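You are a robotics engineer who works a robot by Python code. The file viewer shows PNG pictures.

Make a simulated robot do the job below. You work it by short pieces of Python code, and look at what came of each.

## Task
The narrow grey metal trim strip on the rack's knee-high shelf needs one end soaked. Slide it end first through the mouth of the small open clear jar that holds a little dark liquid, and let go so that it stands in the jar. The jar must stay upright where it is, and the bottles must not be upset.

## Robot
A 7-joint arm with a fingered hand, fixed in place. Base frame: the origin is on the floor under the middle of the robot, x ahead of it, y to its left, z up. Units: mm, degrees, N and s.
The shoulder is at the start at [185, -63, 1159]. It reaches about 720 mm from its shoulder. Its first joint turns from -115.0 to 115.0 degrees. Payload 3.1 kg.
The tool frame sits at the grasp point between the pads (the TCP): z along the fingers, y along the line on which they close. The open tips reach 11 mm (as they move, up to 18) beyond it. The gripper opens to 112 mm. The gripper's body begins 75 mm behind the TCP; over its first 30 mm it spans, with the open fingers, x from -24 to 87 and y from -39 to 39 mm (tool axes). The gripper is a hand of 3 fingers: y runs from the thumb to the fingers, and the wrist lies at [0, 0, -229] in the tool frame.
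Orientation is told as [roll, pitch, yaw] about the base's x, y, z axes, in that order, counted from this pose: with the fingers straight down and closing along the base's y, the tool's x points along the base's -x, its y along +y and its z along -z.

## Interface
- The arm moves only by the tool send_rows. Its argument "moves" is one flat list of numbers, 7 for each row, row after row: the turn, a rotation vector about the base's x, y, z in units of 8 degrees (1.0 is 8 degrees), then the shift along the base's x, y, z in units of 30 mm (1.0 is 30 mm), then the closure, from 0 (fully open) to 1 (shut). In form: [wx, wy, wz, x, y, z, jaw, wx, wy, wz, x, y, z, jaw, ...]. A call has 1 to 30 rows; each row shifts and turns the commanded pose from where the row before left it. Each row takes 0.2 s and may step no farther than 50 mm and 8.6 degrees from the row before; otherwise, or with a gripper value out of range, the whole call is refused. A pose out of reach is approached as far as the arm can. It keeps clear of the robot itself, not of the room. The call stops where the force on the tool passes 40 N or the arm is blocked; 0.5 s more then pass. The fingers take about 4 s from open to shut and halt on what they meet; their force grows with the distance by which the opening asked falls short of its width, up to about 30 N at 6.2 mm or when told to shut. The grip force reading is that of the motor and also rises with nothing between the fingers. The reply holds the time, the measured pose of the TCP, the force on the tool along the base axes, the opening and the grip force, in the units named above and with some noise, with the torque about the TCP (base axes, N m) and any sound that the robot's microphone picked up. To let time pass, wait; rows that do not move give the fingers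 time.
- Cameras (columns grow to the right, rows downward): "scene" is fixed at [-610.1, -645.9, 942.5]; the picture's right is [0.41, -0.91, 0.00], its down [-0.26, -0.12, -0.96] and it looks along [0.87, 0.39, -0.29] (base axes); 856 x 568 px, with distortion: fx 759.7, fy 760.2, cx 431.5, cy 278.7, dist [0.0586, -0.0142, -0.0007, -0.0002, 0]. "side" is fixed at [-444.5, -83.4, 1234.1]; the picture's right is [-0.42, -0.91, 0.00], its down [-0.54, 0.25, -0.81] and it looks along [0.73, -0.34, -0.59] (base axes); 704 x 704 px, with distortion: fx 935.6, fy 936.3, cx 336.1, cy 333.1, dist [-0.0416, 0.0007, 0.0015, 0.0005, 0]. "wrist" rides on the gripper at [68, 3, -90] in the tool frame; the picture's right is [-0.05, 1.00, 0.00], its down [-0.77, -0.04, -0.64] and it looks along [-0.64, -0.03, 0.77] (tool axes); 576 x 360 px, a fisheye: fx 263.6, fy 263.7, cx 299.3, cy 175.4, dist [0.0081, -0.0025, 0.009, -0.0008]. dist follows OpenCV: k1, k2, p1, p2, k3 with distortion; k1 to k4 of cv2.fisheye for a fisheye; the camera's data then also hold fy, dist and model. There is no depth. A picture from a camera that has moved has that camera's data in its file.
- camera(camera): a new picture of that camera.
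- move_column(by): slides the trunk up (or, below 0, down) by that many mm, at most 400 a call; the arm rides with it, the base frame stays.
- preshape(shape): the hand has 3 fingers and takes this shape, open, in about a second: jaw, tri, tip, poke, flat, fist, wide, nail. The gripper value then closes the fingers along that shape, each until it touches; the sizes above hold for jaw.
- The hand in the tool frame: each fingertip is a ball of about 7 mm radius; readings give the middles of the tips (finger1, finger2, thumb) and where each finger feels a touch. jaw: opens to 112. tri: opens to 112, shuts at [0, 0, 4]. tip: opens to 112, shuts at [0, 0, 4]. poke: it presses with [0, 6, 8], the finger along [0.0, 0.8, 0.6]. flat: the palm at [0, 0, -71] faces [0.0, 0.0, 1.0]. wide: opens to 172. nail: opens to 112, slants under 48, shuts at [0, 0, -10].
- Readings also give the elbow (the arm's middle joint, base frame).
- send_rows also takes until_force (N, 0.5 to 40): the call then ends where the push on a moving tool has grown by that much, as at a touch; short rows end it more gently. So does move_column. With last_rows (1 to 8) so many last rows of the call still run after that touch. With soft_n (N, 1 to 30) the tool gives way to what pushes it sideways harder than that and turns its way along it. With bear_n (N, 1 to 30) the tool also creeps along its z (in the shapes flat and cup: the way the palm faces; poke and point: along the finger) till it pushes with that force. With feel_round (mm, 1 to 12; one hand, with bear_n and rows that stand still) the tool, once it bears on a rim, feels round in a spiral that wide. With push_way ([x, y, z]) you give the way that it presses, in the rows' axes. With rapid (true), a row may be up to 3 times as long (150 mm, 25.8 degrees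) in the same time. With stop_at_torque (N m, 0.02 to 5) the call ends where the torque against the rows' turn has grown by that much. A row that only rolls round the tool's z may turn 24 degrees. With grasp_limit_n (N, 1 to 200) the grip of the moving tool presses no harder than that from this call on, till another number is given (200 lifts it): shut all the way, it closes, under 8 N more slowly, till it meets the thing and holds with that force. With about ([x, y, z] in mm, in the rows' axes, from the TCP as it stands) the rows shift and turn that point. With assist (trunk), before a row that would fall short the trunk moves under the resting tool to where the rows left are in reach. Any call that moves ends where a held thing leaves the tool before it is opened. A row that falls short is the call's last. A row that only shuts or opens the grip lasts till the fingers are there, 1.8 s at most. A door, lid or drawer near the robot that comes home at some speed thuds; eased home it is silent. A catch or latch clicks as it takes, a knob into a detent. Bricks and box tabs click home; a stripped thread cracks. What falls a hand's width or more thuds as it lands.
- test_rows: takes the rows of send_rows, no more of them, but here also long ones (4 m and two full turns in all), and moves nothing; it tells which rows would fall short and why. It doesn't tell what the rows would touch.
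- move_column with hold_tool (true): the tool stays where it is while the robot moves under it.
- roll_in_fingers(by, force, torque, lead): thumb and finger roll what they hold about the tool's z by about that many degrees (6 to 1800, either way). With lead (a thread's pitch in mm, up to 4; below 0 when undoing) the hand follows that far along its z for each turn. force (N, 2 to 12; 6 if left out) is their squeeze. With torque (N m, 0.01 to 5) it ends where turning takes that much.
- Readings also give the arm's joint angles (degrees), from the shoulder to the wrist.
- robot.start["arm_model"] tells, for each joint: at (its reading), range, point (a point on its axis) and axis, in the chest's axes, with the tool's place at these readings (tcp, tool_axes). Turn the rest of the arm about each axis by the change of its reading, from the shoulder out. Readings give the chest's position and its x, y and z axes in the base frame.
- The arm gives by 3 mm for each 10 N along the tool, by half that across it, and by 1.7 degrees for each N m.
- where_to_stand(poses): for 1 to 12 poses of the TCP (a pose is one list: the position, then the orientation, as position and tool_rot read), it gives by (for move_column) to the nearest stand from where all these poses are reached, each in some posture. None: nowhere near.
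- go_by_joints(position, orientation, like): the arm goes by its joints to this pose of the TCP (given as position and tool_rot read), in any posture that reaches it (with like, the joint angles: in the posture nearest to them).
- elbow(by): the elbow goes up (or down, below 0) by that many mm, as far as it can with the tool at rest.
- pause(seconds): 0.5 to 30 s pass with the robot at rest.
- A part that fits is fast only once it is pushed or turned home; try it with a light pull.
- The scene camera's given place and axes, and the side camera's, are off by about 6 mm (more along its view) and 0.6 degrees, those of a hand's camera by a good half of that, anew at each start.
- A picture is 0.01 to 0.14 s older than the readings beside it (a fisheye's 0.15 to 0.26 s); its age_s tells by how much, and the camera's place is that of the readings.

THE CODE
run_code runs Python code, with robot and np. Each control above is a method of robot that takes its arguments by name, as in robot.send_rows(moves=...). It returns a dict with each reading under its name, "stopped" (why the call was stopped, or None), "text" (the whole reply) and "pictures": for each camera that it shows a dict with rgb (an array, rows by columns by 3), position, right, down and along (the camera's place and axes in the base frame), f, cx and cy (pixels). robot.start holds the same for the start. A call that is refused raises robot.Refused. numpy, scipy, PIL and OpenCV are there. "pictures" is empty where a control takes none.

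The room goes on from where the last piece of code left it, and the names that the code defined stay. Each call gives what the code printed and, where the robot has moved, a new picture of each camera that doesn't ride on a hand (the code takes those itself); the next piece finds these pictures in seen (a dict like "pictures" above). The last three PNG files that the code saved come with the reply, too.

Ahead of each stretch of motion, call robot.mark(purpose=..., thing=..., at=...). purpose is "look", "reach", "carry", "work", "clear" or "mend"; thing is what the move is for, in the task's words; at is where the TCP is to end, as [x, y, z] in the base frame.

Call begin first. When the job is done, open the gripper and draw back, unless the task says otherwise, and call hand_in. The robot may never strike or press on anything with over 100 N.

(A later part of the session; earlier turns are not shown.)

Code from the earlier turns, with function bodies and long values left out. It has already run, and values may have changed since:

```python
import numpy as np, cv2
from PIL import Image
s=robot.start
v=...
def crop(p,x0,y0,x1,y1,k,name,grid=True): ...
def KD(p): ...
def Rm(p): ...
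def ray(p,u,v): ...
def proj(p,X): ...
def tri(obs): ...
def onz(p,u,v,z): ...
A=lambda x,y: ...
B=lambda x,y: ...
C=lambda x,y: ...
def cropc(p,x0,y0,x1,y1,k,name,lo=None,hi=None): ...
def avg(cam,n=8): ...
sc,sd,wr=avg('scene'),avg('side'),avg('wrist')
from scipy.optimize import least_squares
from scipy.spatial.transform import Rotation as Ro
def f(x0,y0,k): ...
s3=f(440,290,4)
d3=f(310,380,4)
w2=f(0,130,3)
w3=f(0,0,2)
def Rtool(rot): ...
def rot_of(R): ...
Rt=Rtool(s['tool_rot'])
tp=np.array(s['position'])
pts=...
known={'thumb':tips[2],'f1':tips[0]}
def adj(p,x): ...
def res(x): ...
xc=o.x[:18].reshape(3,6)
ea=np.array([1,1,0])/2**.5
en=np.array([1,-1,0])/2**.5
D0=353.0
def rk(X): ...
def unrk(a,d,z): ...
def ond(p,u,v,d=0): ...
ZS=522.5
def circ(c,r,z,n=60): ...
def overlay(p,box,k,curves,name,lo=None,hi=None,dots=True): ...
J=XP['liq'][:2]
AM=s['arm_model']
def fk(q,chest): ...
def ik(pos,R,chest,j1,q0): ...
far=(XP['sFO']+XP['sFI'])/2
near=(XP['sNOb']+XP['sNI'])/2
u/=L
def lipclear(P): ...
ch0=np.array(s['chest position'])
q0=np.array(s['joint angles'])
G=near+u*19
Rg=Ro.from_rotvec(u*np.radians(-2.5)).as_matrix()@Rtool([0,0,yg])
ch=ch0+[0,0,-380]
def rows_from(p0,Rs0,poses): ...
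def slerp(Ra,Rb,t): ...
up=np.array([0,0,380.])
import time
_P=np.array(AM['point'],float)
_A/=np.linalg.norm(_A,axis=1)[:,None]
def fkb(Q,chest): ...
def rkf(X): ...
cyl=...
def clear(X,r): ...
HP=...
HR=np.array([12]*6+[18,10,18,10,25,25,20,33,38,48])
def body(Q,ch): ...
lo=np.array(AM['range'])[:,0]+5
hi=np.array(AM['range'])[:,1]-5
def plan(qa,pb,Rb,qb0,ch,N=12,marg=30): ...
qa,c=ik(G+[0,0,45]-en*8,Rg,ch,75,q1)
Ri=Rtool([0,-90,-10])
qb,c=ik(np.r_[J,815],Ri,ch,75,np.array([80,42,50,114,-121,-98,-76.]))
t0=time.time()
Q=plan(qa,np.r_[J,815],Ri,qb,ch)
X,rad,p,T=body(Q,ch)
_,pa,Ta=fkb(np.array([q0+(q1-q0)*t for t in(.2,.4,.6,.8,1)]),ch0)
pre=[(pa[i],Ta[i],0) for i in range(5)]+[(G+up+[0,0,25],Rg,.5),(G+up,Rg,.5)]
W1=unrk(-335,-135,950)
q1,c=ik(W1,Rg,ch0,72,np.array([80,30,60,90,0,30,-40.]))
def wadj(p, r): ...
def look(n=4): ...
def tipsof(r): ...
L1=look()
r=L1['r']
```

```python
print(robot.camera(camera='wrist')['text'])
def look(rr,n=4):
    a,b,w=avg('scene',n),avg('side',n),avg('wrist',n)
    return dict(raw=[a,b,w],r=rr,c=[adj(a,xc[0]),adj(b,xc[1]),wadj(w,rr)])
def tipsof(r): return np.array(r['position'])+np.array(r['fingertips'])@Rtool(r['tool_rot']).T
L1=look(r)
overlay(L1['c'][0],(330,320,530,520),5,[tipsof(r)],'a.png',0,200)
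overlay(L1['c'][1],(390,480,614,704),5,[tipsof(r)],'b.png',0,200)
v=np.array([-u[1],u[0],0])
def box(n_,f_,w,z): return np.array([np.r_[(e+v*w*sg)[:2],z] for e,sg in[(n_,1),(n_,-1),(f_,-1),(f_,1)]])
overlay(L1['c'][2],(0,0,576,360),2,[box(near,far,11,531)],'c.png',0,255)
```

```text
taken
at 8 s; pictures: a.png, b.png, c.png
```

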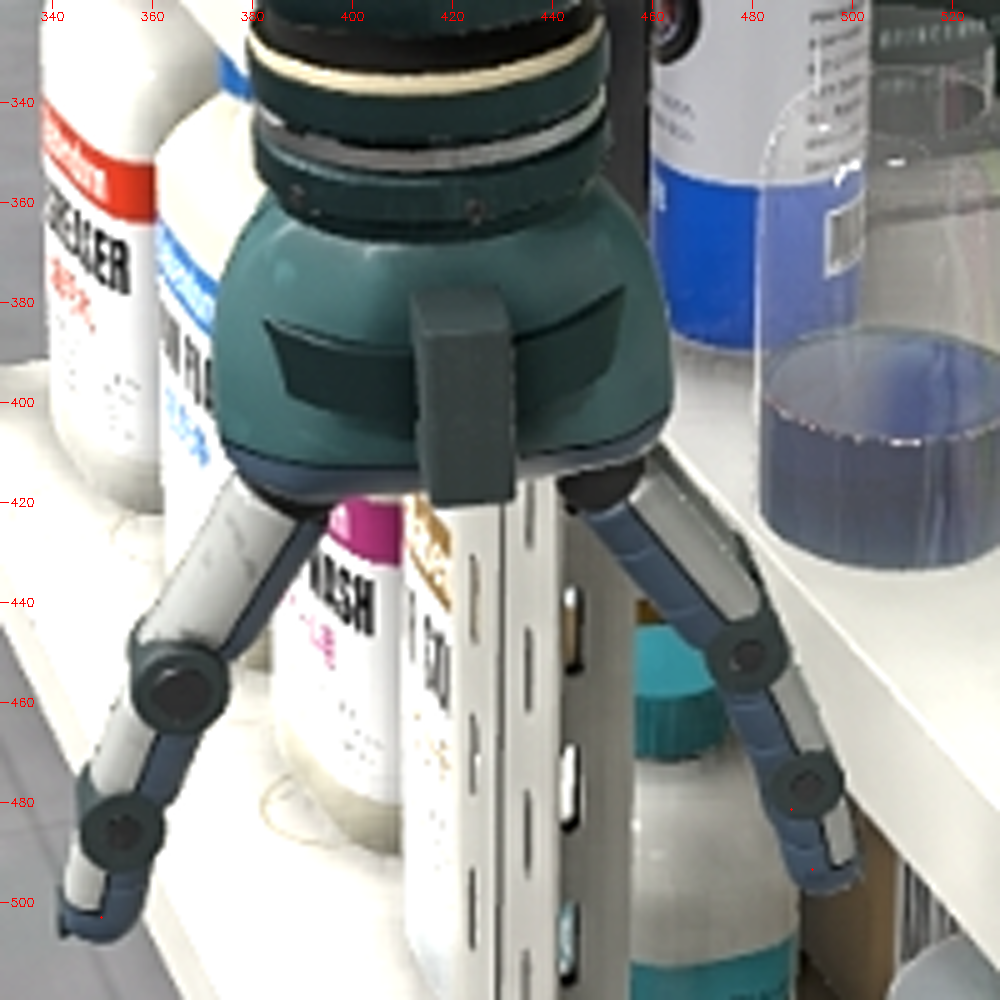

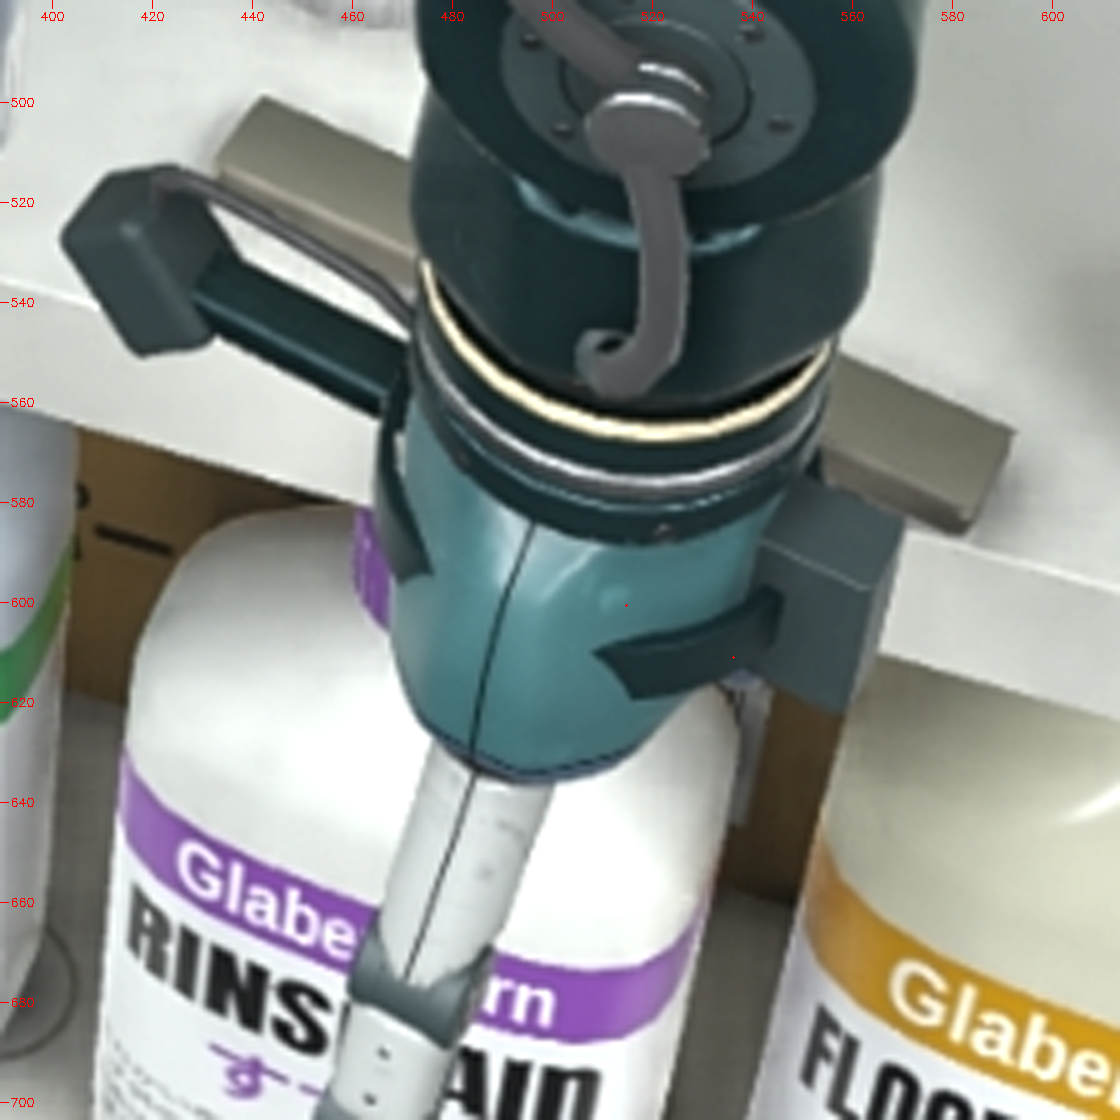

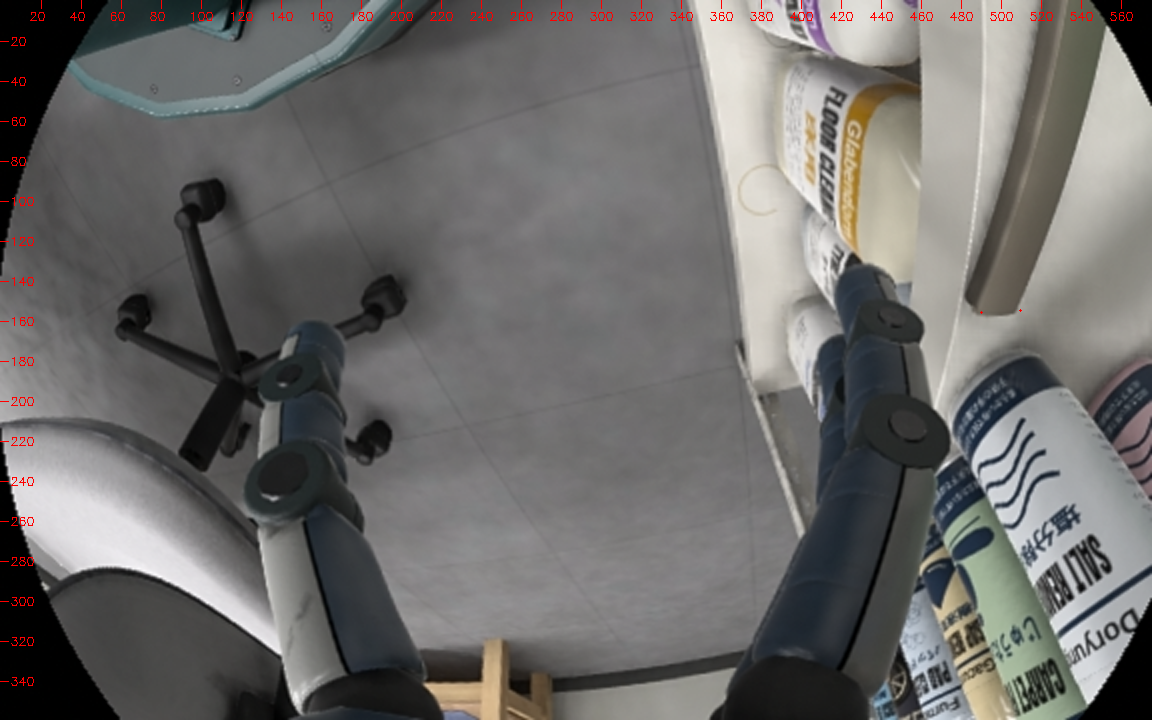

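```python
sa=f(330,320,5);da=f(390,480,5)
def intool(X,r): return (np.array(X)-r['position'])@Rtool(r['tool_rot'])
for a_,b_ in[((415,335),(868,592)),((428,505),(840,712)),((511,333),(903,516))]:
    X,e=tri([(L1['c'][0],*sa(*a_)),(L1['c'][1],*da(*b_))]);t=intool(X,r);Y=rk(G+Rg@t);print(t,e,Y,np.hypot(Y[0]+459,Y[1]-36)-29)
W=L1['c'][2]
print([rk(onz(W,*w3(*q),ZS+1)) for q in[(945,405),(975,363),(1020,347),(1050,365)]])
print([rk(onz(W,*w3(*q),ZS)) for q in[(965,298),(1005,180),(1030,50)]])
print([rk(onz(W,*w3(*q),ZS+8.5)) for q in[(1017,313),(1060,180),(1093,50)]])
```

```text
[ -45.15   -7.59 -121.45] [0.1, 0.1] [-419.7   -7.7  655.5] 29.77227237396901
[-44.78  -6.87 -91.59] [0.2, 0.2] [-419.7   -5.7  625.7] 28.300785334932378
[ -44.33    7.83 -120.07] [0.2, 0.2] [-422.2    7.5  654.8] 17.545569069461386
[array([-452.4,   -0. ,  523.5]), array([-430.3,   11. ,  523.5]), array([-429.2,   37. ,  523.5]), array([-449.1,   64.5,  523.5])]
[array([-393.6,   -2.1,  522.5]), array([-347.1,    8.7,  522.5]), array([-303.1,   15.8,  522.5])]
[array([-400.4,   20.2,  531. ]), array([-345.6,   28. ,  531. ]), array([-301.2,   37.2,  531. ])]
at 8 s; pictures: none, as the robot has not moved
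```

```python
cp=np.array(r['position'],float);cR=Rtool(r['tool_rot'])
H=G.copy();H[2]=557
def ease(n): t=np.linspace(0,1,n+1)[1:];return t*t*(3-2*t)
N=13
poses=[(cp+(H-cp)*e,slerp(cR,Rg,e),0.66*min(1,(i+1)/(N-1))) for i,e in enumerate(ease(N))]
mv=rows_from(cp,cR,poses);t=robot.test_rows(moves=mv);print(t['text'])
if 'every row' in t['text']:
    robot.mark(purpose="reach",thing="grey metal trim strip",at=[float(x) for x in G])
    r=robot.send_rows(moves=mv);print(r['text'])
    L2=look(r)
    overlay(L2['c'][2],(170,0,430,260),4,[box(near,far,11,531),tipsof(r)],'c.png',0,255)
    print(H,rk(r['elbow']))
```

```text
every row is in reach
fingertips at the last pose, as now bent (base frame): [[35.0, -574.0, 555.0], [18.0, -584.0, 555.0], [-40.0, -473.0, 551.0]]
time_s: 11.5
position: [-6.9, -526.4, 555.7]
tool_rot: [2.5, 0.0, -147.4]
wrist_force: [0.8, -0.8, -0.5]
ft_torque: [-0.01, 0.04, -0.02]
width: 38.4
finger_force: 0.0
shape: jaw
fingertips: [[9.8, 26.3, 3.8], [-10.2, 25.7, 3.9], [0.3, -26.5, 3.5]]
joint angles: [72.1, 34.6, 53.3, 78.7, 2.6, 46.4, -51.0]
elbow: [46.1, -333.0, 910.8]
joints allow a turn about the tool's z of: [220.0, -130.0]
trunk travel left (down, up): [-376.0, 614.0]
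chest position: [-0.6, -1.4, 798.9]
chest axes: [[1.0, 0.0, 0.0008], [0.0, 1.0, 0.0018], [-0.0008, -0.0018, 1.0]]
[  -7.59 -527.53  557.  ] [-202.9  -84.9  910.8]
at 12 s; pictures: scene, side, c.png
```

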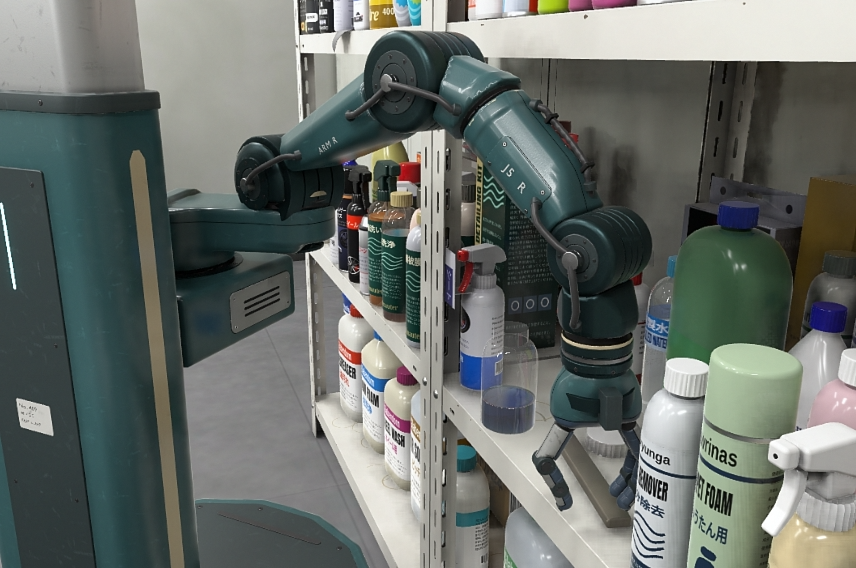

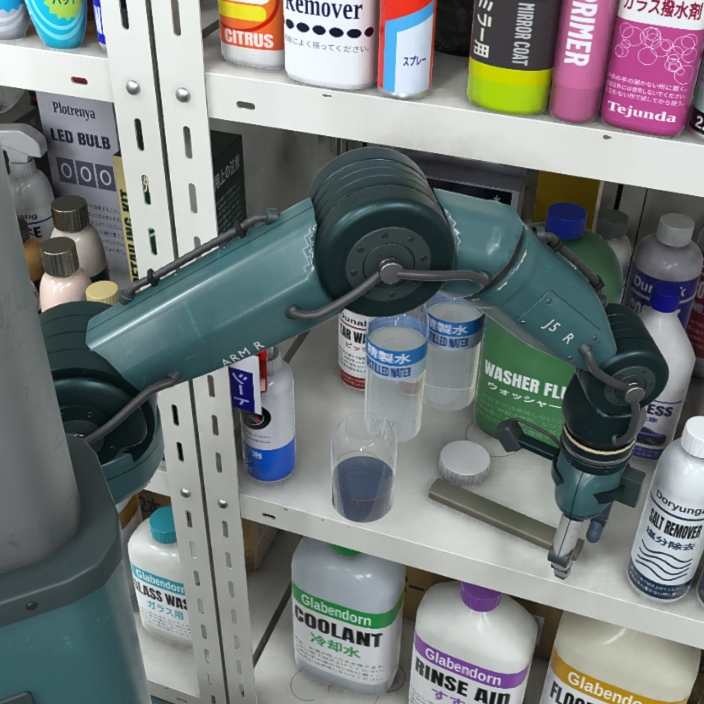

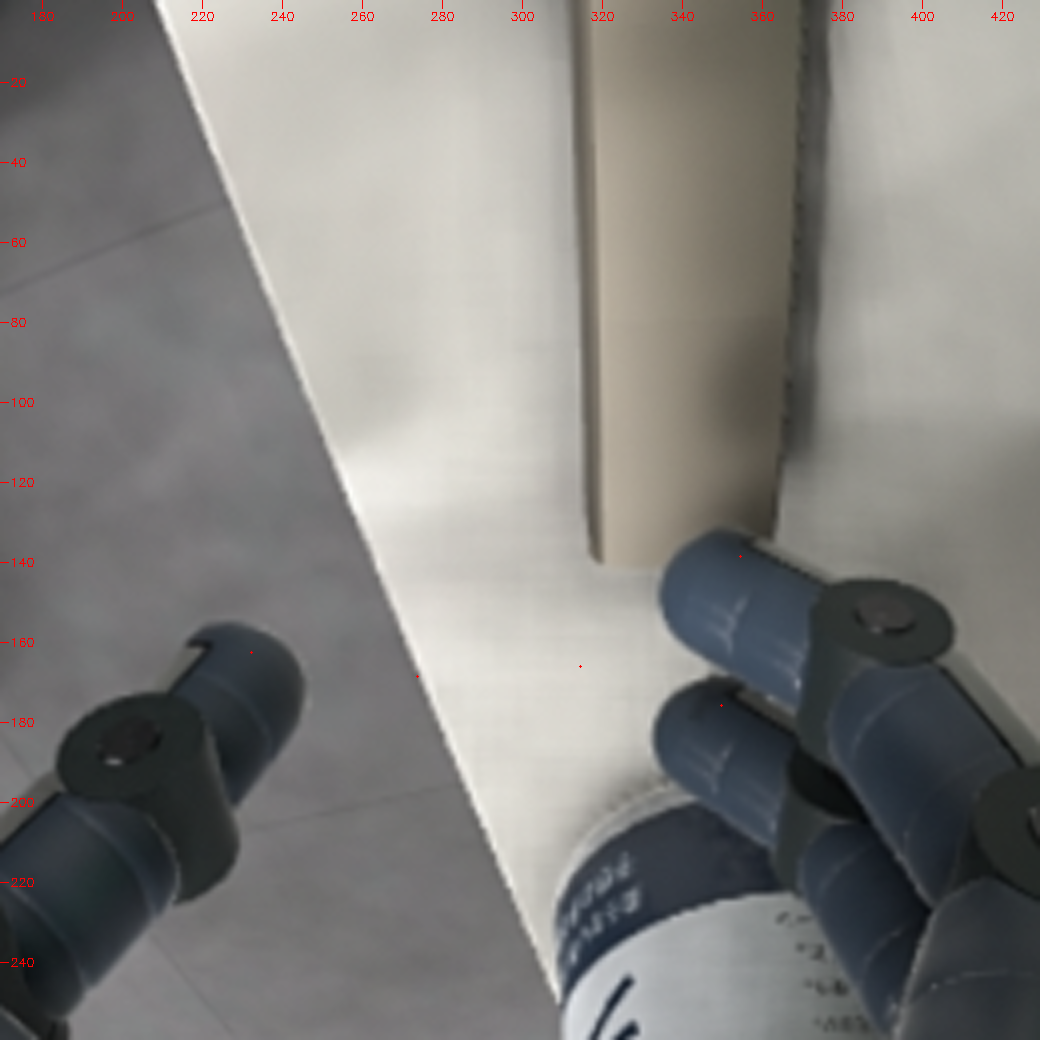

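```python
L3=look(r)
crop(L3['c'][1],310,380,620,610,4,'a.png')
crop(L3['c'][0],440,290,680,560,4,'b.png')
dif=np.abs(L3['raw'][1]['rgb'].astype(int)-sd['rgb'].astype(int)).max(2)
Image.fromarray(np.clip(dif*4,0,255).astype(np.uint8)).save('c.png')
print(np.abs(L3['raw'][2]['rgb'].astype(int)-L2['raw'][2]['rgb'].astype(int)).max())
```

```text
8
at 12 s; pictures: a.png, b.png, c.png
```

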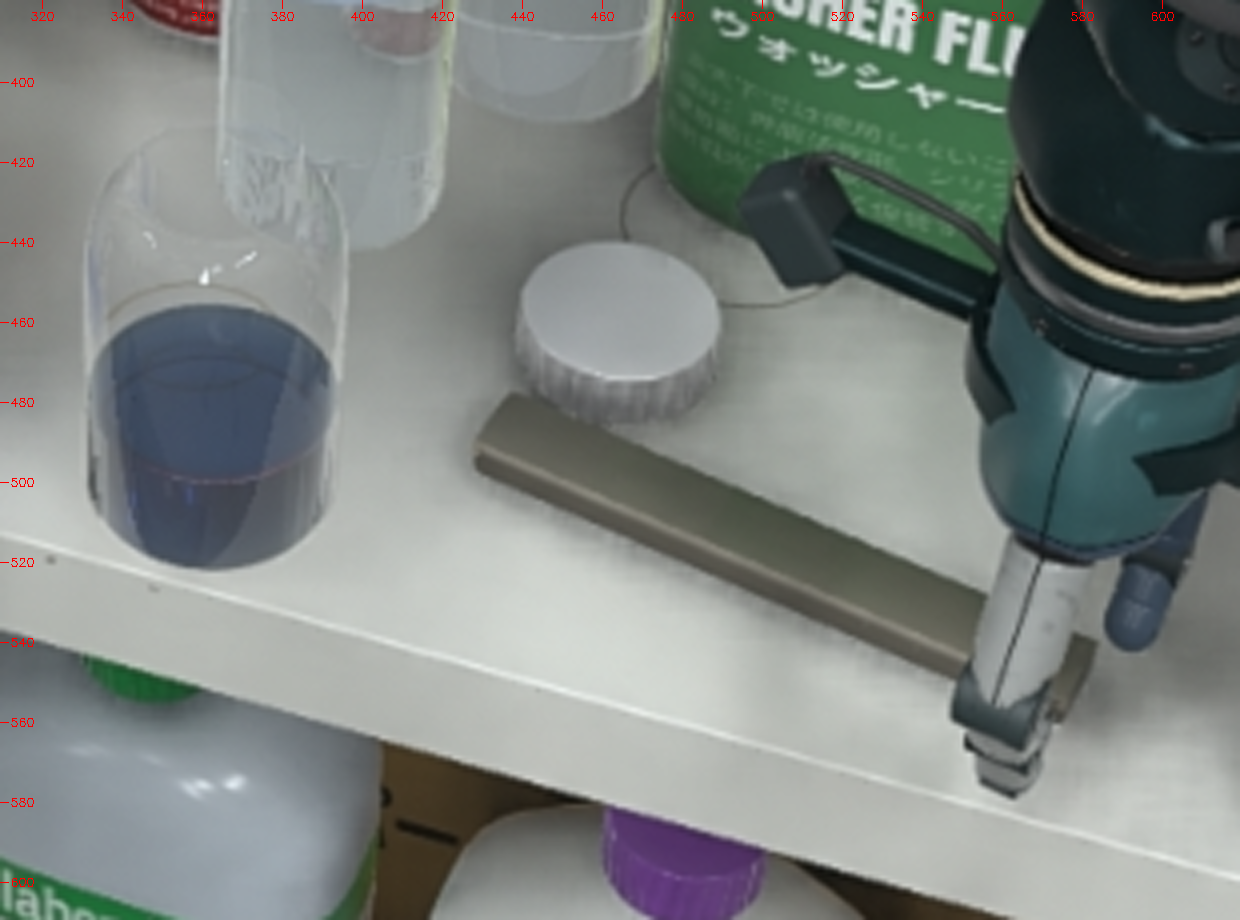

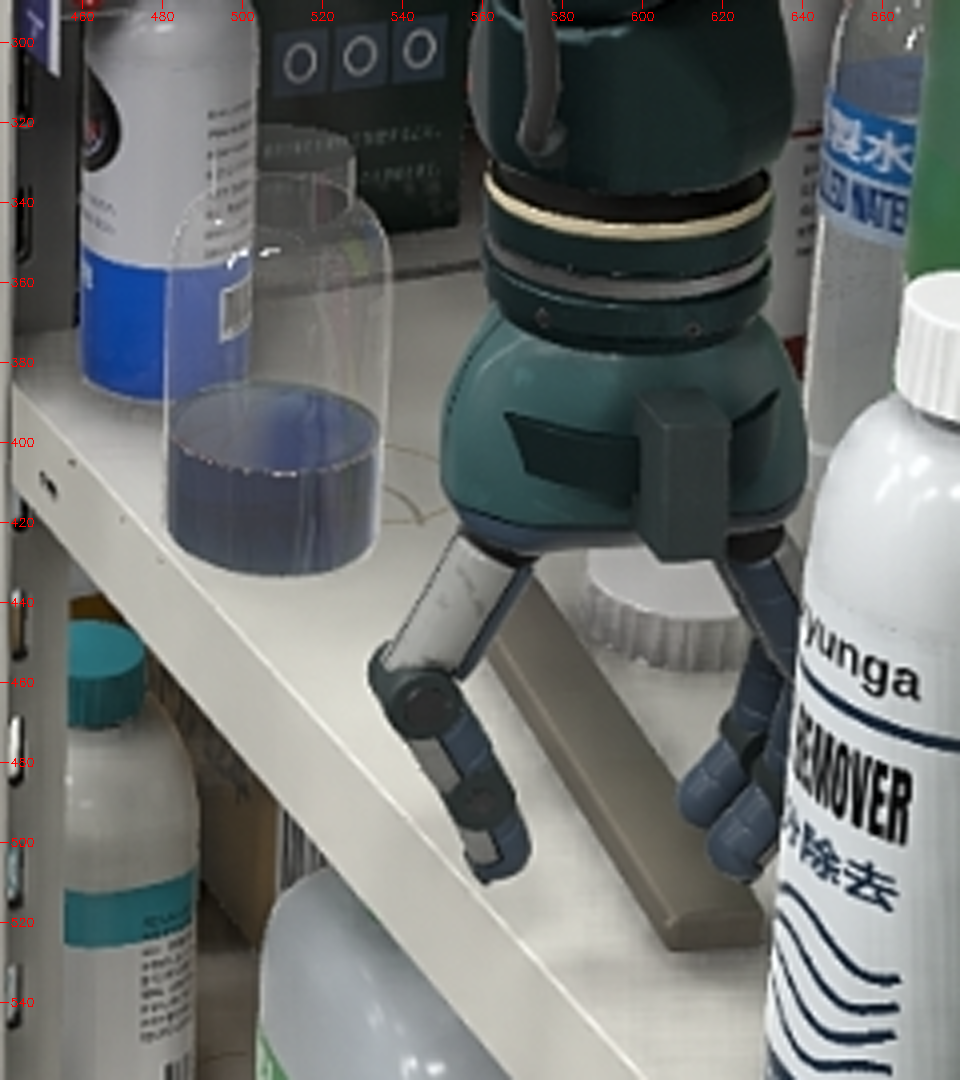

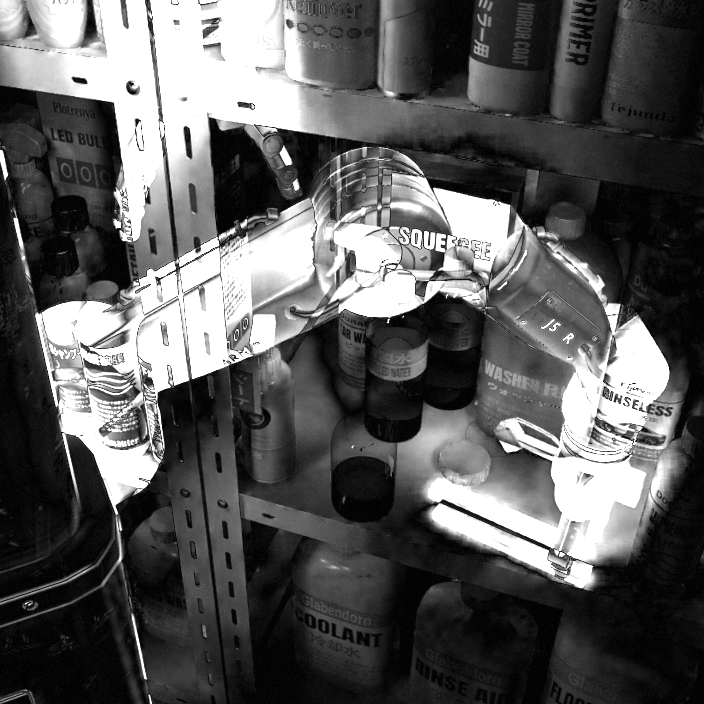

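```python
w5=f(170,0,4)
R1,R2=L1['r'],L3['r']
views={0:sc,1:sd,2:wr,3:L1['raw'][2],4:L3['raw'][2]};vr={2:s,3:R1,4:R2}
pts2=dict(pts)
pts2['thumb']={**pts['thumb'],2:w2(475,135)}
pts2['th1']={0:sa(102,905),3:w2(475,135)};pts2['f21']={0:sa(822,860)}
pts2['th2']={0:s3(499,849),4:w5(243,684)}
pts2['f12']={0:s3(707,800),4:w5(726,593)}
pts2['f22']={0:s3(738,849),1:d3(1133,622),4:w5(712,734)}
pts2['sNOb']={**pts['sNOb'],3:w3(965,299)}
pts2['sNI']={**pts['sNI'],3:w3(1017,313)}
pts2['nOb']={0:s3(669,949),1:d3(1060,721),4:w5(588,549)}
pts2['nI']={0:s3(762,912),1:d3(1098,642)}
kn={**known,'th1':tipsof(R1)[2],'f21':tipsof(R1)[1],'th2':tipsof(R2)[2],'f12':tipsof(R2)[0],'f22':tipsof(R2)[1]}
def camsof(x):
    cs={0:adj(sc,x[:6]),1:adj(sd,x[6:12])}
    for k in vr:
        Rn=Rtool(vr[k]['tool_rot'])@Rt.T;cs[k]=adj(views[k],np.r_[Rn@x[12:15],Rn@x[15:18]])
    return cs
nm2=list(pts2);c0=camsof(xc.ravel())
X0=np.concatenate([tri([(c0[c],*uv) for c,uv in pts2[n].items()])[0] if len(pts2[n])>1 else kn[n] for n in nm2])
def res2(x):
    cs=camsof(x);X=x[18:].reshape(-1,3);rr=[]
    for n,Xi in zip(nm2,X):
        for c,uv in pts2[n].items(): rr+=list((proj(cs[c],Xi)[0]-uv)/(0.6 if c<3 else 1.0))
        if n in kn: rr+=list((Xi-kn[n])/1.0)
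    for i,(a,b) in enumerate([(5,.45),(5,.45),(2.5,.3)]): rr+=list(x[6*i:6*i+3]/a)+list(x[6*i+3:6*i+6]/b)
    return np.array(rr)
o=least_squares(res2,np.r_[xc.ravel(),X0],loss='soft_l1')
xc2=o.x[:18].reshape(3,6);print(xc2,o.cost);cs=camsof(o.x)
XP2=dict(zip(nm2,o.x[18:].reshape(-1,3)))
for n in nm2: print(n,XP2[n].round(1),rk(XP2[n]),[(proj(cs[c],XP2[n])[0]-uv).round(1).tolist() for c,uv in pts2[n].items()],(XP2[n]-kn[n]).round(1) if n in kn else '')
```

```text
[[-10.07  -0.89  -4.31  -0.22  -0.19   0.43]
 [  2.18   0.5   -6.32  -0.02   0.12  -0.19]
 [ -1.89   3.66  -4.95   0.35  -0.13   0.08]] 21.41712364050948
boltR [ 230.4 -262.8  501.3] [-22.9  -4.2 501.3] [[0.2, -0.2], [0.2, 0.2], [0.4, 0.1]] 
boltL [ 261.8 -231.7  501.2] [ 21.3  -4.1 501.2] [[0.1, -0.1], [0.2, 0.1], [0.7, 0.1]] 
slotR [ 196.1 -301.   499.5] [-74.2  -1.5 499.5] [[-0.1, 0.1], [0.0, -0.1]] 
slotL [ 300.3 -197.   499.7] [ 73.   -1.4 499.7] [[-0.0, 0.0], [0.0, -0.0]] 
st1 [ 182.8 -314.7  516.3] [-93.2  -1.2 516.3] [[0.1, 0.0], [-0.3, 0.0], [-0.4, -0.2]] 
st2 [ 153.5 -343.6  516.5] [-134.4   -1.5  516.5] [[-0.1, 0.1], [0.0, -0.1]] 
st3 [ 134.4 -363.2  516.3] [-161.8   -1.1  516.3] [[-0.0, 0.0], [0.0, -0.0]] 
ust [ 149.7 -348.6  965.9] [-140.6   -0.6  965.9] [[0.2, -0.2], [-0.3, -0.2], [-0.0, -0.3]] 
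thumb [ 148.3 -316.8  895.7] [-119.2  -24.1  895.7] [[0.4, -0.4], [0.4, -0.3], [0.7, -0.1]] [-1.9 -0.1 -0.6]
f1 [ 139.  -191.4  895.3] [ -37.1 -119.4  895.3] [[0.5, -0.2], [-0.2, 0.1]] [-0.7 -0.  -0.2]
tk1 [ 140.6 -313.   913.4] [-121.9  -32.2  913.4] [[-0.2, 0.1], [0.1, 0.2], [-0.0, 0.2]] 
tk2 [ 139.2 -301.2  939.9] [-114.5  -41.6  939.9] [[-0.2, 0.2], [0.1, 0.5], [-0.1, 0.3]] 
fk1 [ 131.2 -194.6  914. ] [ -44.8 -122.6  914. ] [[-0.3, 0.0], [-0.0, -0.1], [-0.1, -0.0]] 
fk2 [ 130.6 -204.7  941.1] [ -52.4 -116.   941.1] [[-0.2, 0.1], [0.1, -0.1], [-0.0, 0.0]] 
cap [ 153.8 -508.8  536.4] [-251.1  115.5  536.4] [[-0.1, -0.0], [0.1, 0.1], [-0.0, 0.2]] 
sFO [ 104.  -442.3  530.1] [-239.2   33.3  530.1] [[0.0, -0.0], [-0.2, 0.2], [-0.5, 0.0]] 
sFI [ 115.4 -460.3  531.2] [-243.9   54.1  531.2] [[-0.3, 0.2], [0.1, -0.2], [-0.1, 0.1]] 
sNOb [ -29.1 -527.6  522.1] [-393.6   -0.5  522.1] [[0.1, 0.1], [-0.5, 0.3], [0.7, 0.9]] 
sNI [ -18.3 -546.   530.7] [-399.    20.2  530.7] [[0.0, 0.2], [-0.3, -0.4], [-0.5, 0.6]] 
liq [ 156.2 -389.2  554.3] [-164.7   32.7  554.3] [[-0.1, 0.1], [0.0, -0.1]] 
th1 [-118.  -339.2  562.2] [-323.3 -196.6  562.2] [[0.5, 0.3], [-0.9, 0.1]] [0.1 0.2 0.1]
f21 [ -58.8 -450.3  567.3] [-360.   -76.1  567.3] [[-0.2, 0.0]] [ 0.2 -0.6  0. ]
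th2 [ -22.5 -504.4  551.3] [-372.6  -12.2  551.3] [[-0.3, -0.2], [0.5, -0.3]] [-1.7 -0.4  0.2]
f12 [  13.8 -543.5  553.7] [-374.5   41.   553.7] [[0.0, 0.0], [0.1, -0.5]] [-1.8 -0.1  0.7]
f22 [  -2.7 -553.8  553.5] [-393.5   36.6  553.5] [[0.1, -0.0], [0.0, -0.0], [-0.1, -0.5]] [-1.2 -0.1  0.6]
nOb [  -2.2 -540.   524. ] [-383.4   27.3  524. ] [[-0.1, -0.4], [1.2, 0.3], [-0.0, -0.9]] 
nI [  10.5 -558.   530.7] [-387.1   49.   530.7] [[-0.0, 0.0], [0.0, -0.0]]
at 12 s; pictures: none, as the robot has not moved
```

```python
xc_old=xc.copy();xc=xc2;SC,SD=cs[0],cs[1];W=cs[4];ZS=522
e=[onz(W,*w5(571,0),ZS+.5),onz(W,*w5(588,549),ZS+.5),onz(W,*w5(806,0),530.5),onz(W,*w5(776,530),530.5),onz(W,*w5(600,563),530),onz(W,*w5(660,566),532)]
for X in e: print(X,rk(X),intool(X,r))
fo,fi=onz(SD,*d3(474,446),530),onz(SD,*d3(513,393),531)
far2=(fo+fi)/2;near2=(XP2['nOb']+XP2['nI'])/2
u2=far2-near2;u2[2]=0;print(far2,near2,np.linalg.norm(u2),np.degrees(np.arctan2(u2[1],u2[0])),intool(far2,r),intool(near2,r))
```

```text
[  55.4 -502.8  522.5] [-316.4   41.7  522.5] [65.2  12.22 33.77]
[  -3.4 -541.   522.5] [-384.9   27.1  522.5] [-4.92 12.72 33.79]
[  68.6 -522.1  530.5] [-320.7   64.7  530.5] [65.92 35.92 26.79]
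[  14.5 -557.1  530.5] [-383.7   51.2  530.5] [ 1.49 36.26 26.81]
[  -0.9 -540.3  530. ] [-382.7   28.4  530. ] [-2.43 13.81 26.33]
[   3.3 -546.3  532. ] [-384.    35.6  532. ] [-2.13 21.21 24.65]
[ 137.8 -461.8  530.5] [   4.16 -549.04  527.31] 159.59005155239313 33.13618207682899 [156.71  22.42  26.2 ] [-2.88 23.77 29.45]
at 12 s; pictures: none, as the robot has not moved
```

```python
cp=np.array(r['position'],float);cR=Rtool(r['tool_rot'])
G2=cp+cR@np.array([17,24,28.]);G2[2]=533
Rg2=Rtool([0,0,-147.1])
ch=np.array(r['chest position'])
for z in(533,570):
    q,c=ik(np.r_[G2[:2],z],Rg2,ch,72,np.array(r['joint angles']));P,_,_=fk(q,ch);print(rk(G2),q,c,rk(P[3]),lipclear(P))
poses=[]
for fr,z in[(.2,555),(.5,553.5),(.8,551),(.95,548),(1,544),(1,540),(1,537),(1,535.5),(1,534.5),(1,533.5),(1,532.5),(1,531.5),(1,530.5),(1,529.5)]:
    poses.append((np.r_[(cp+(G2-cp)*fr)[:2],z],slerp(cR,Rg2,fr),.66))
mv=rows_from(cp,cR,poses);t=robot.test_rows(moves=mv);print(t['text'])
if 'every row' in t['text']:
    robot.mark(purpose="reach",thing="grey metal trim strip",at=[float(x) for x in G2])
    r=robot.send_rows(moves=mv,until_force=3);print(r['text'])
    L4=look(r)
    crop(L4['c'][2],170,0,430,260,4,'c.png');crop(L4['c'][0],550,450,670,550,8,'b.png');print(G2)
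```

```text
[-365.9   42.6  533. ] [ 72.    29.36  60.05  71.59  -0.03  48.39 -44.25] 1.445845438601542e-23 [-206.1  -63.7  887.8] 72
[-365.9   42.6  533. ] [ 72.    29.36  54.5   72.47  -0.02  53.06 -44.25] 3.804559523900781e-26 [-198.1  -69.   908.8] 50
every row is in reach
fingertips at the last pose, as now bent (base frame): [[44.0, -555.0, 527.0], [27.0, -566.0, 527.0], [7.0, -517.0, 528.0]]
time_s: 15.0
position: [21.2, -537.3, 532.7]
tool_rot: [0.3, 0.3, -147.5]
wrist_force: [0.3, 0.4, 1.6]
ft_torque: [0.0, 0.0, -0.02]
width: 38.4
finger_force: 0.1
shape: jaw
fingertips: [[9.8, 26.3, 3.8], [-10.2, 25.7, 3.9], [0.3, -26.5, 3.5]]
touch: [-, [-10.9, 26.3, 11.6], [-0.7, -29.1, 12.6]]
joint angles: [71.4, 30.3, 59.8, 72.1, 0.4, 47.9, -44.5]
elbow: [58.0, -348.6, 891.3]
joints allow a turn about the tool's z of: [220.0, -130.0]
trunk travel left (down, up): [-376.0, 614.0]
chest position: [-0.6, -1.4, 798.9]
chest axes: [[1.0, 0.0, 0.0007], [0.0, 1.0, 0.0018], [-0.0007, -0.0018, 1.0]]
[  21.   -538.47  533.  ]
at 15 s; pictures: scene, side, c.png, b.png
```

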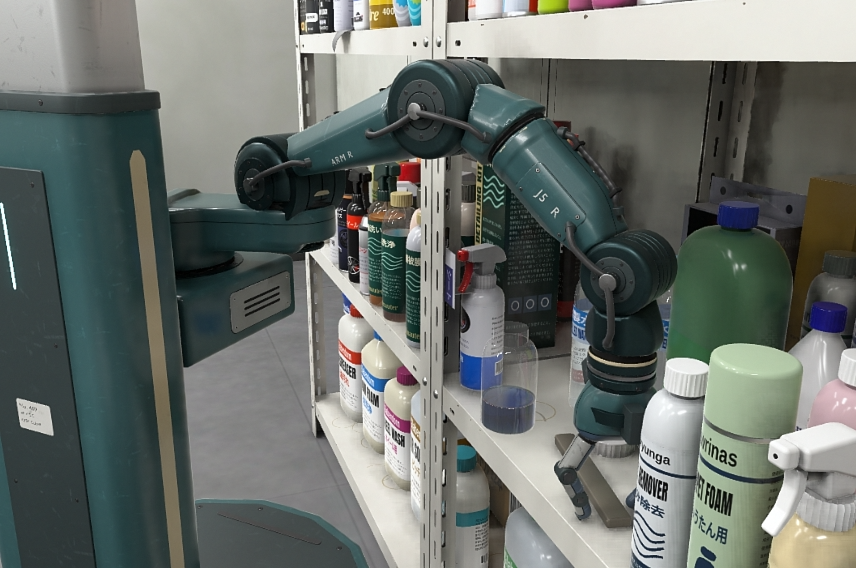

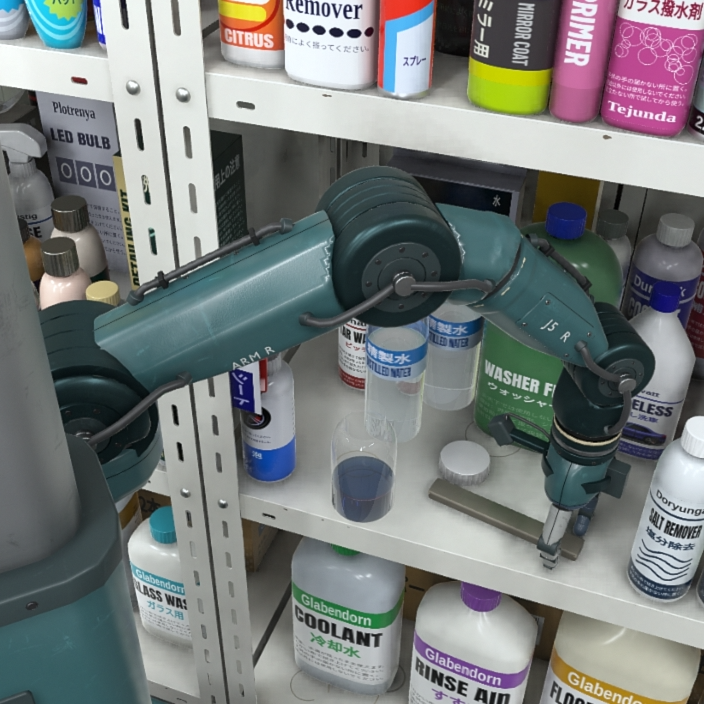

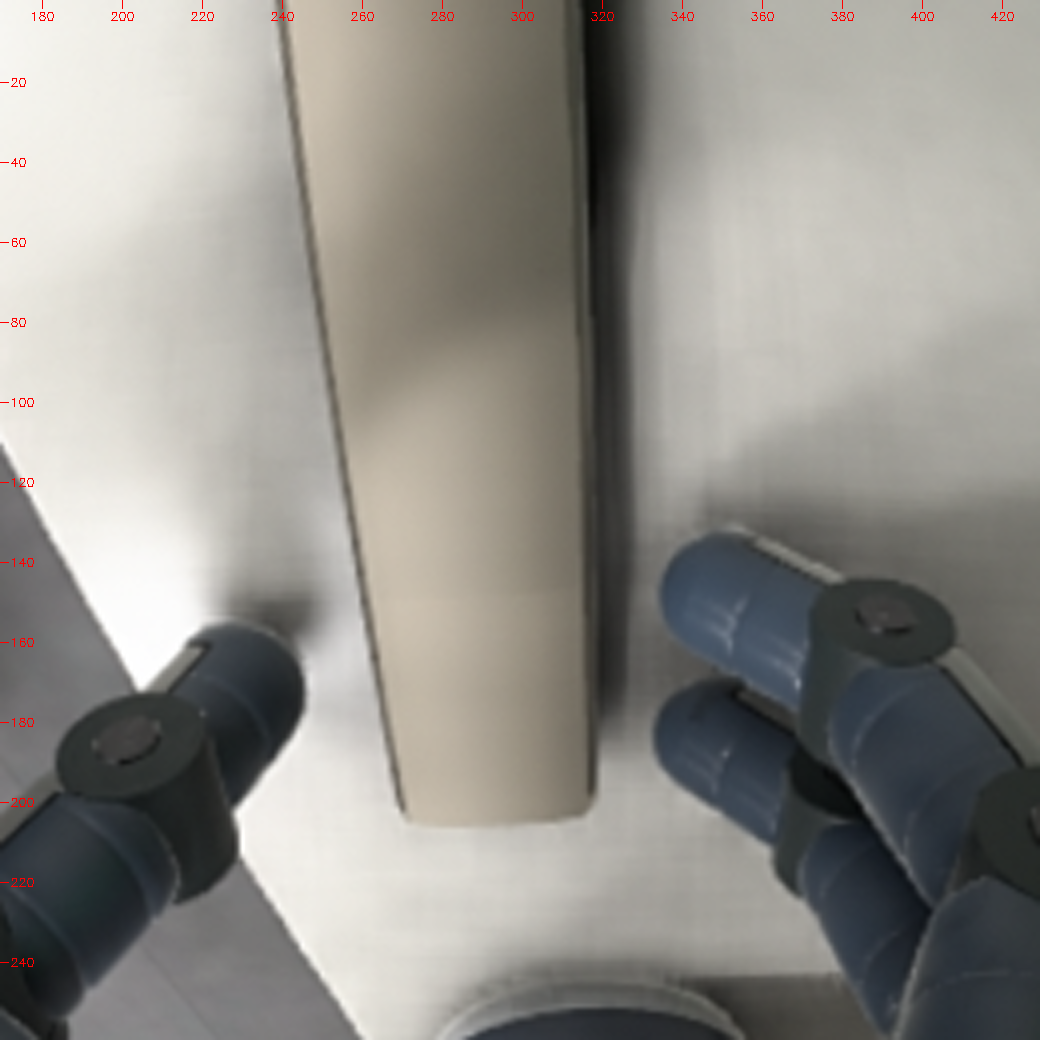

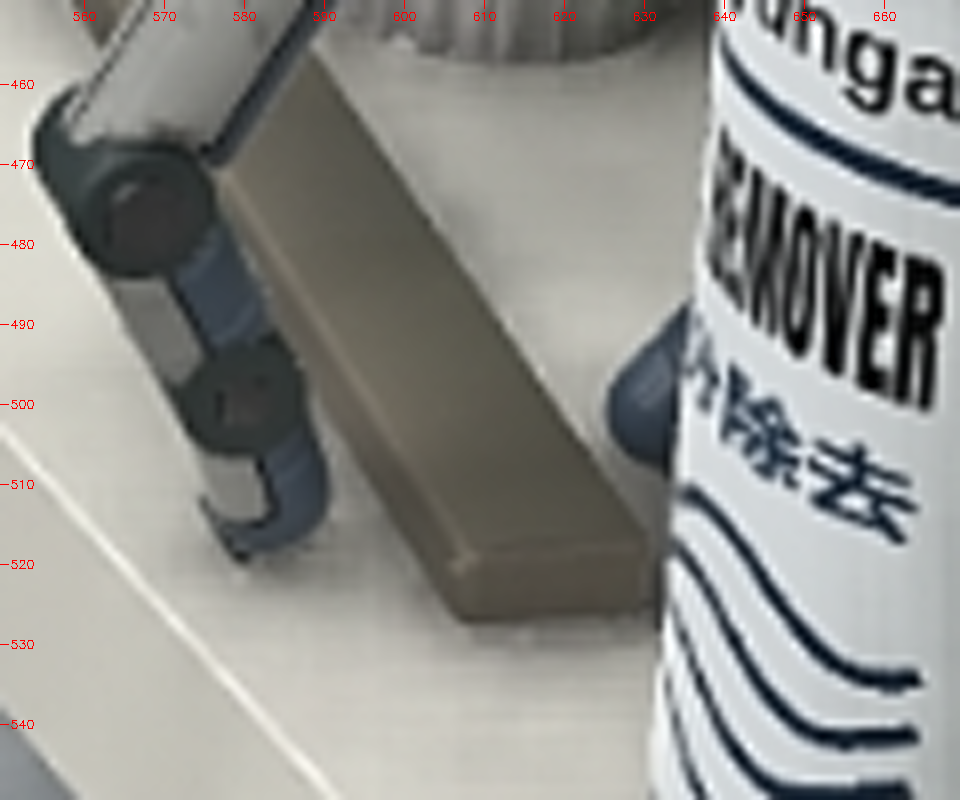

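```python
robot.mark(purpose="reach",thing="grey metal trim strip",at=[float(x) for x in G2])
r=robot.send_rows(moves=[0,0,0,0,0,0,1]*2,grasp_limit_n=20,bear_n=3);print(r['text'])
L5=look(r)
crop(L5['c'][2],170,0,430,260,4,'c.png');crop(L5['c'][0],550,450,670,550,8,'b.png')
```

```text
time_s: 16.7
position: [21.4, -537.7, 532.3]
tool_rot: [0.2, 0.3, -147.5]
wrist_force: [0.4, 0.0, 1.4]
mean force: [-0.14, 0.42, 0.96]
ft_torque: [0.0, -0.02, -0.01]
width: 21.0
finger_force: 19.5
shape: jaw
fingertips: [[10.4, 15.8, 4.3], [-10.1, 16.1, 3.7], [0.1, -16.8, 2.7]]
touch: [[10.2, 11.7, 4.9], [-10.0, 12.2, 4.2], [0.0, -12.3, 2.7]]
joint angles: [71.5, 30.1, 60.0, 71.8, 0.4, 48.0, -44.4]
elbow: [59.6, -349.1, 888.3]
joints allow a turn about the tool's z of: [220.0, -130.0]
trunk travel left (down, up): [-376.0, 614.0]
chest position: [-0.5, -1.2, 798.9]
chest axes: [[1.0, 0.0001, 0.0007], [-0.0001, 1.0, 0.0017], [-0.0007, -0.0017, 1.0]]
at 17 s; pictures: scene, side, c.png, b.png
```

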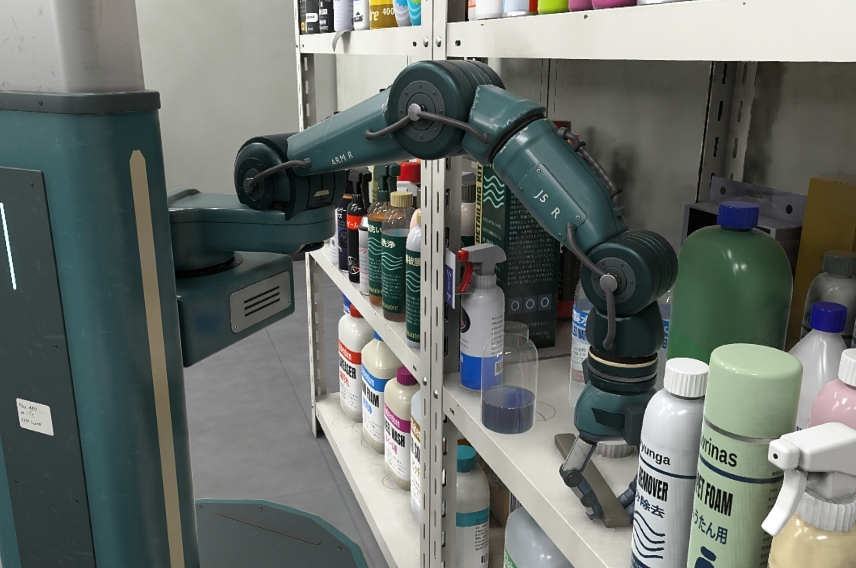

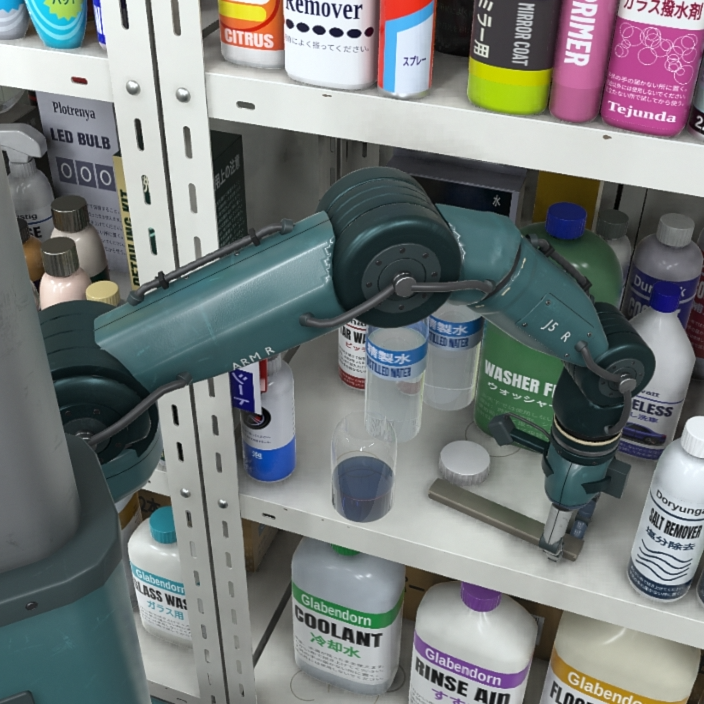

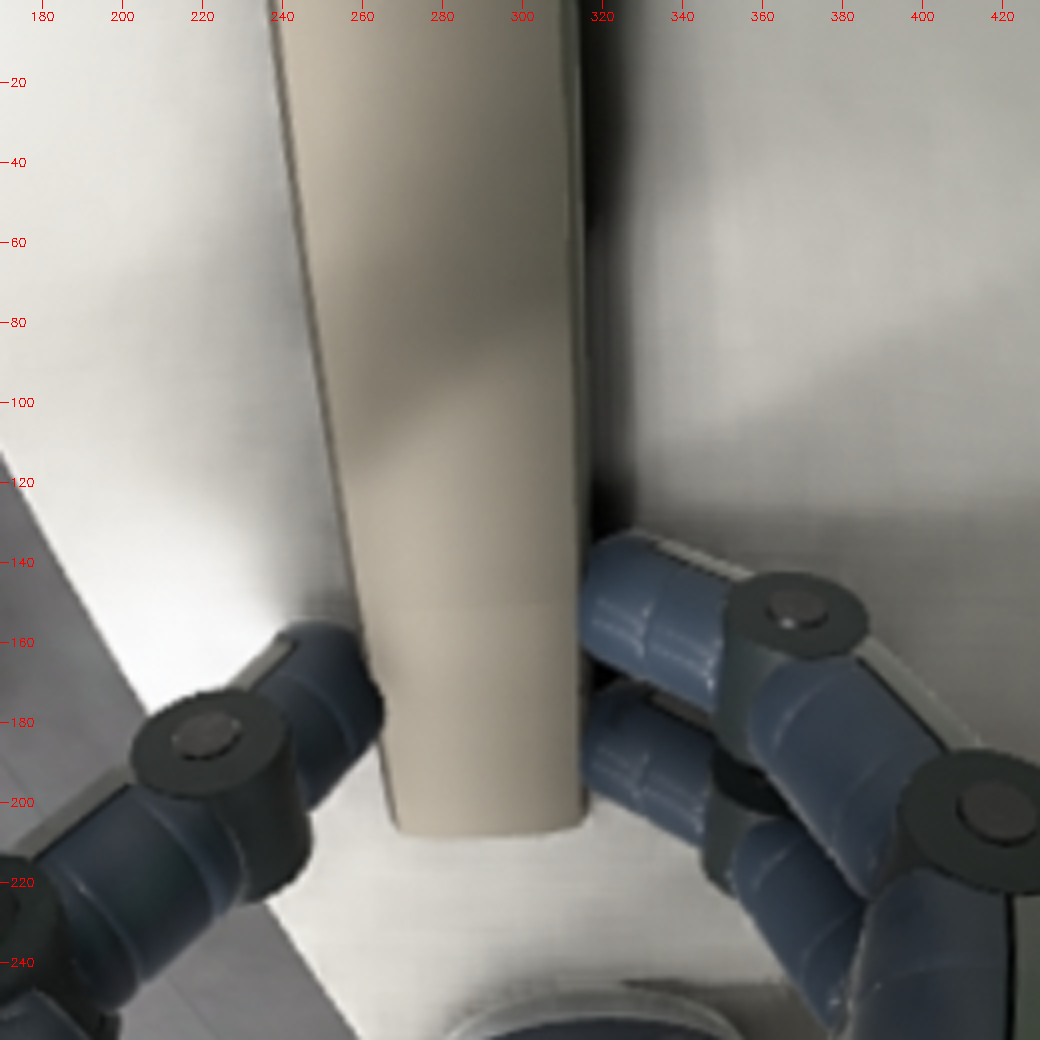

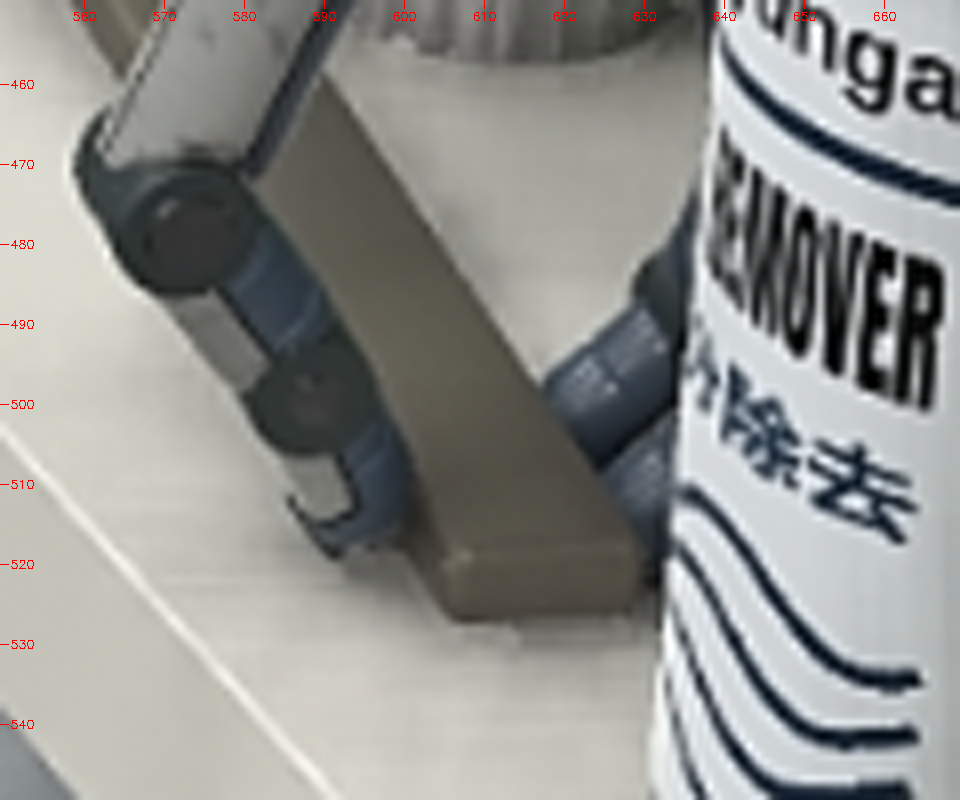

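```python
J=XP2['liq'][:2]+np.array([.6,-.2])
cp=np.array(r['position'],float);cR=Rtool(r['tool_rot'])
poses=[(cp+[0,0,z]-en*o_+ea*o_*.5,cR,1) for z,o_ in[(3,0),(9,0),(17,2),(24,6),(28,10)]]
robot.mark(purpose="carry",thing="grey metal trim strip",at=[float(J[0]),float(J[1]),665.])
r=robot.send_rows(moves=rows_from(cp,cR,poses));print(r['text'])
L6=look(r)
crop(L6['c'][2],170,0,430,260,4,'c.png');crop(L6['c'][1],400,400,650,600,4,'b.png')
```

```text
time_s: 18.2
position: [17.0, -527.9, 558.7]
tool_rot: [-0.3, 0.1, -147.5]
wrist_force: [-0.2, 0.5, -1.1]
ft_torque: [-0.04, 0.05, 0.01]
width: 20.6
finger_force: 20.0
shape: jaw
fingertips: [[10.6, 15.8, 5.1], [-10.1, 16.1, 3.7], [0.1, -16.8, 2.7]]
touch: [[9.9, 11.2, 4.1], [-9.7, 11.5, 4.8], [-0.4, -11.4, 3.7]]
joint angles: [70.3, 32.4, 54.1, 76.5, -0.1, 49.5, -45.2]
elbow: [60.2, -337.1, 908.0]
joints allow a turn about the tool's z of: [220.0, -130.0]
trunk travel left (down, up): [-376.0, 614.0]
chest position: [-0.6, -1.5, 798.9]
chest axes: [[1.0, 0.0, 0.0007], [0.0, 1.0, 0.002], [-0.0007, -0.002, 1.0]]
at 18 s; pictures: scene, side, c.png, b.png
```

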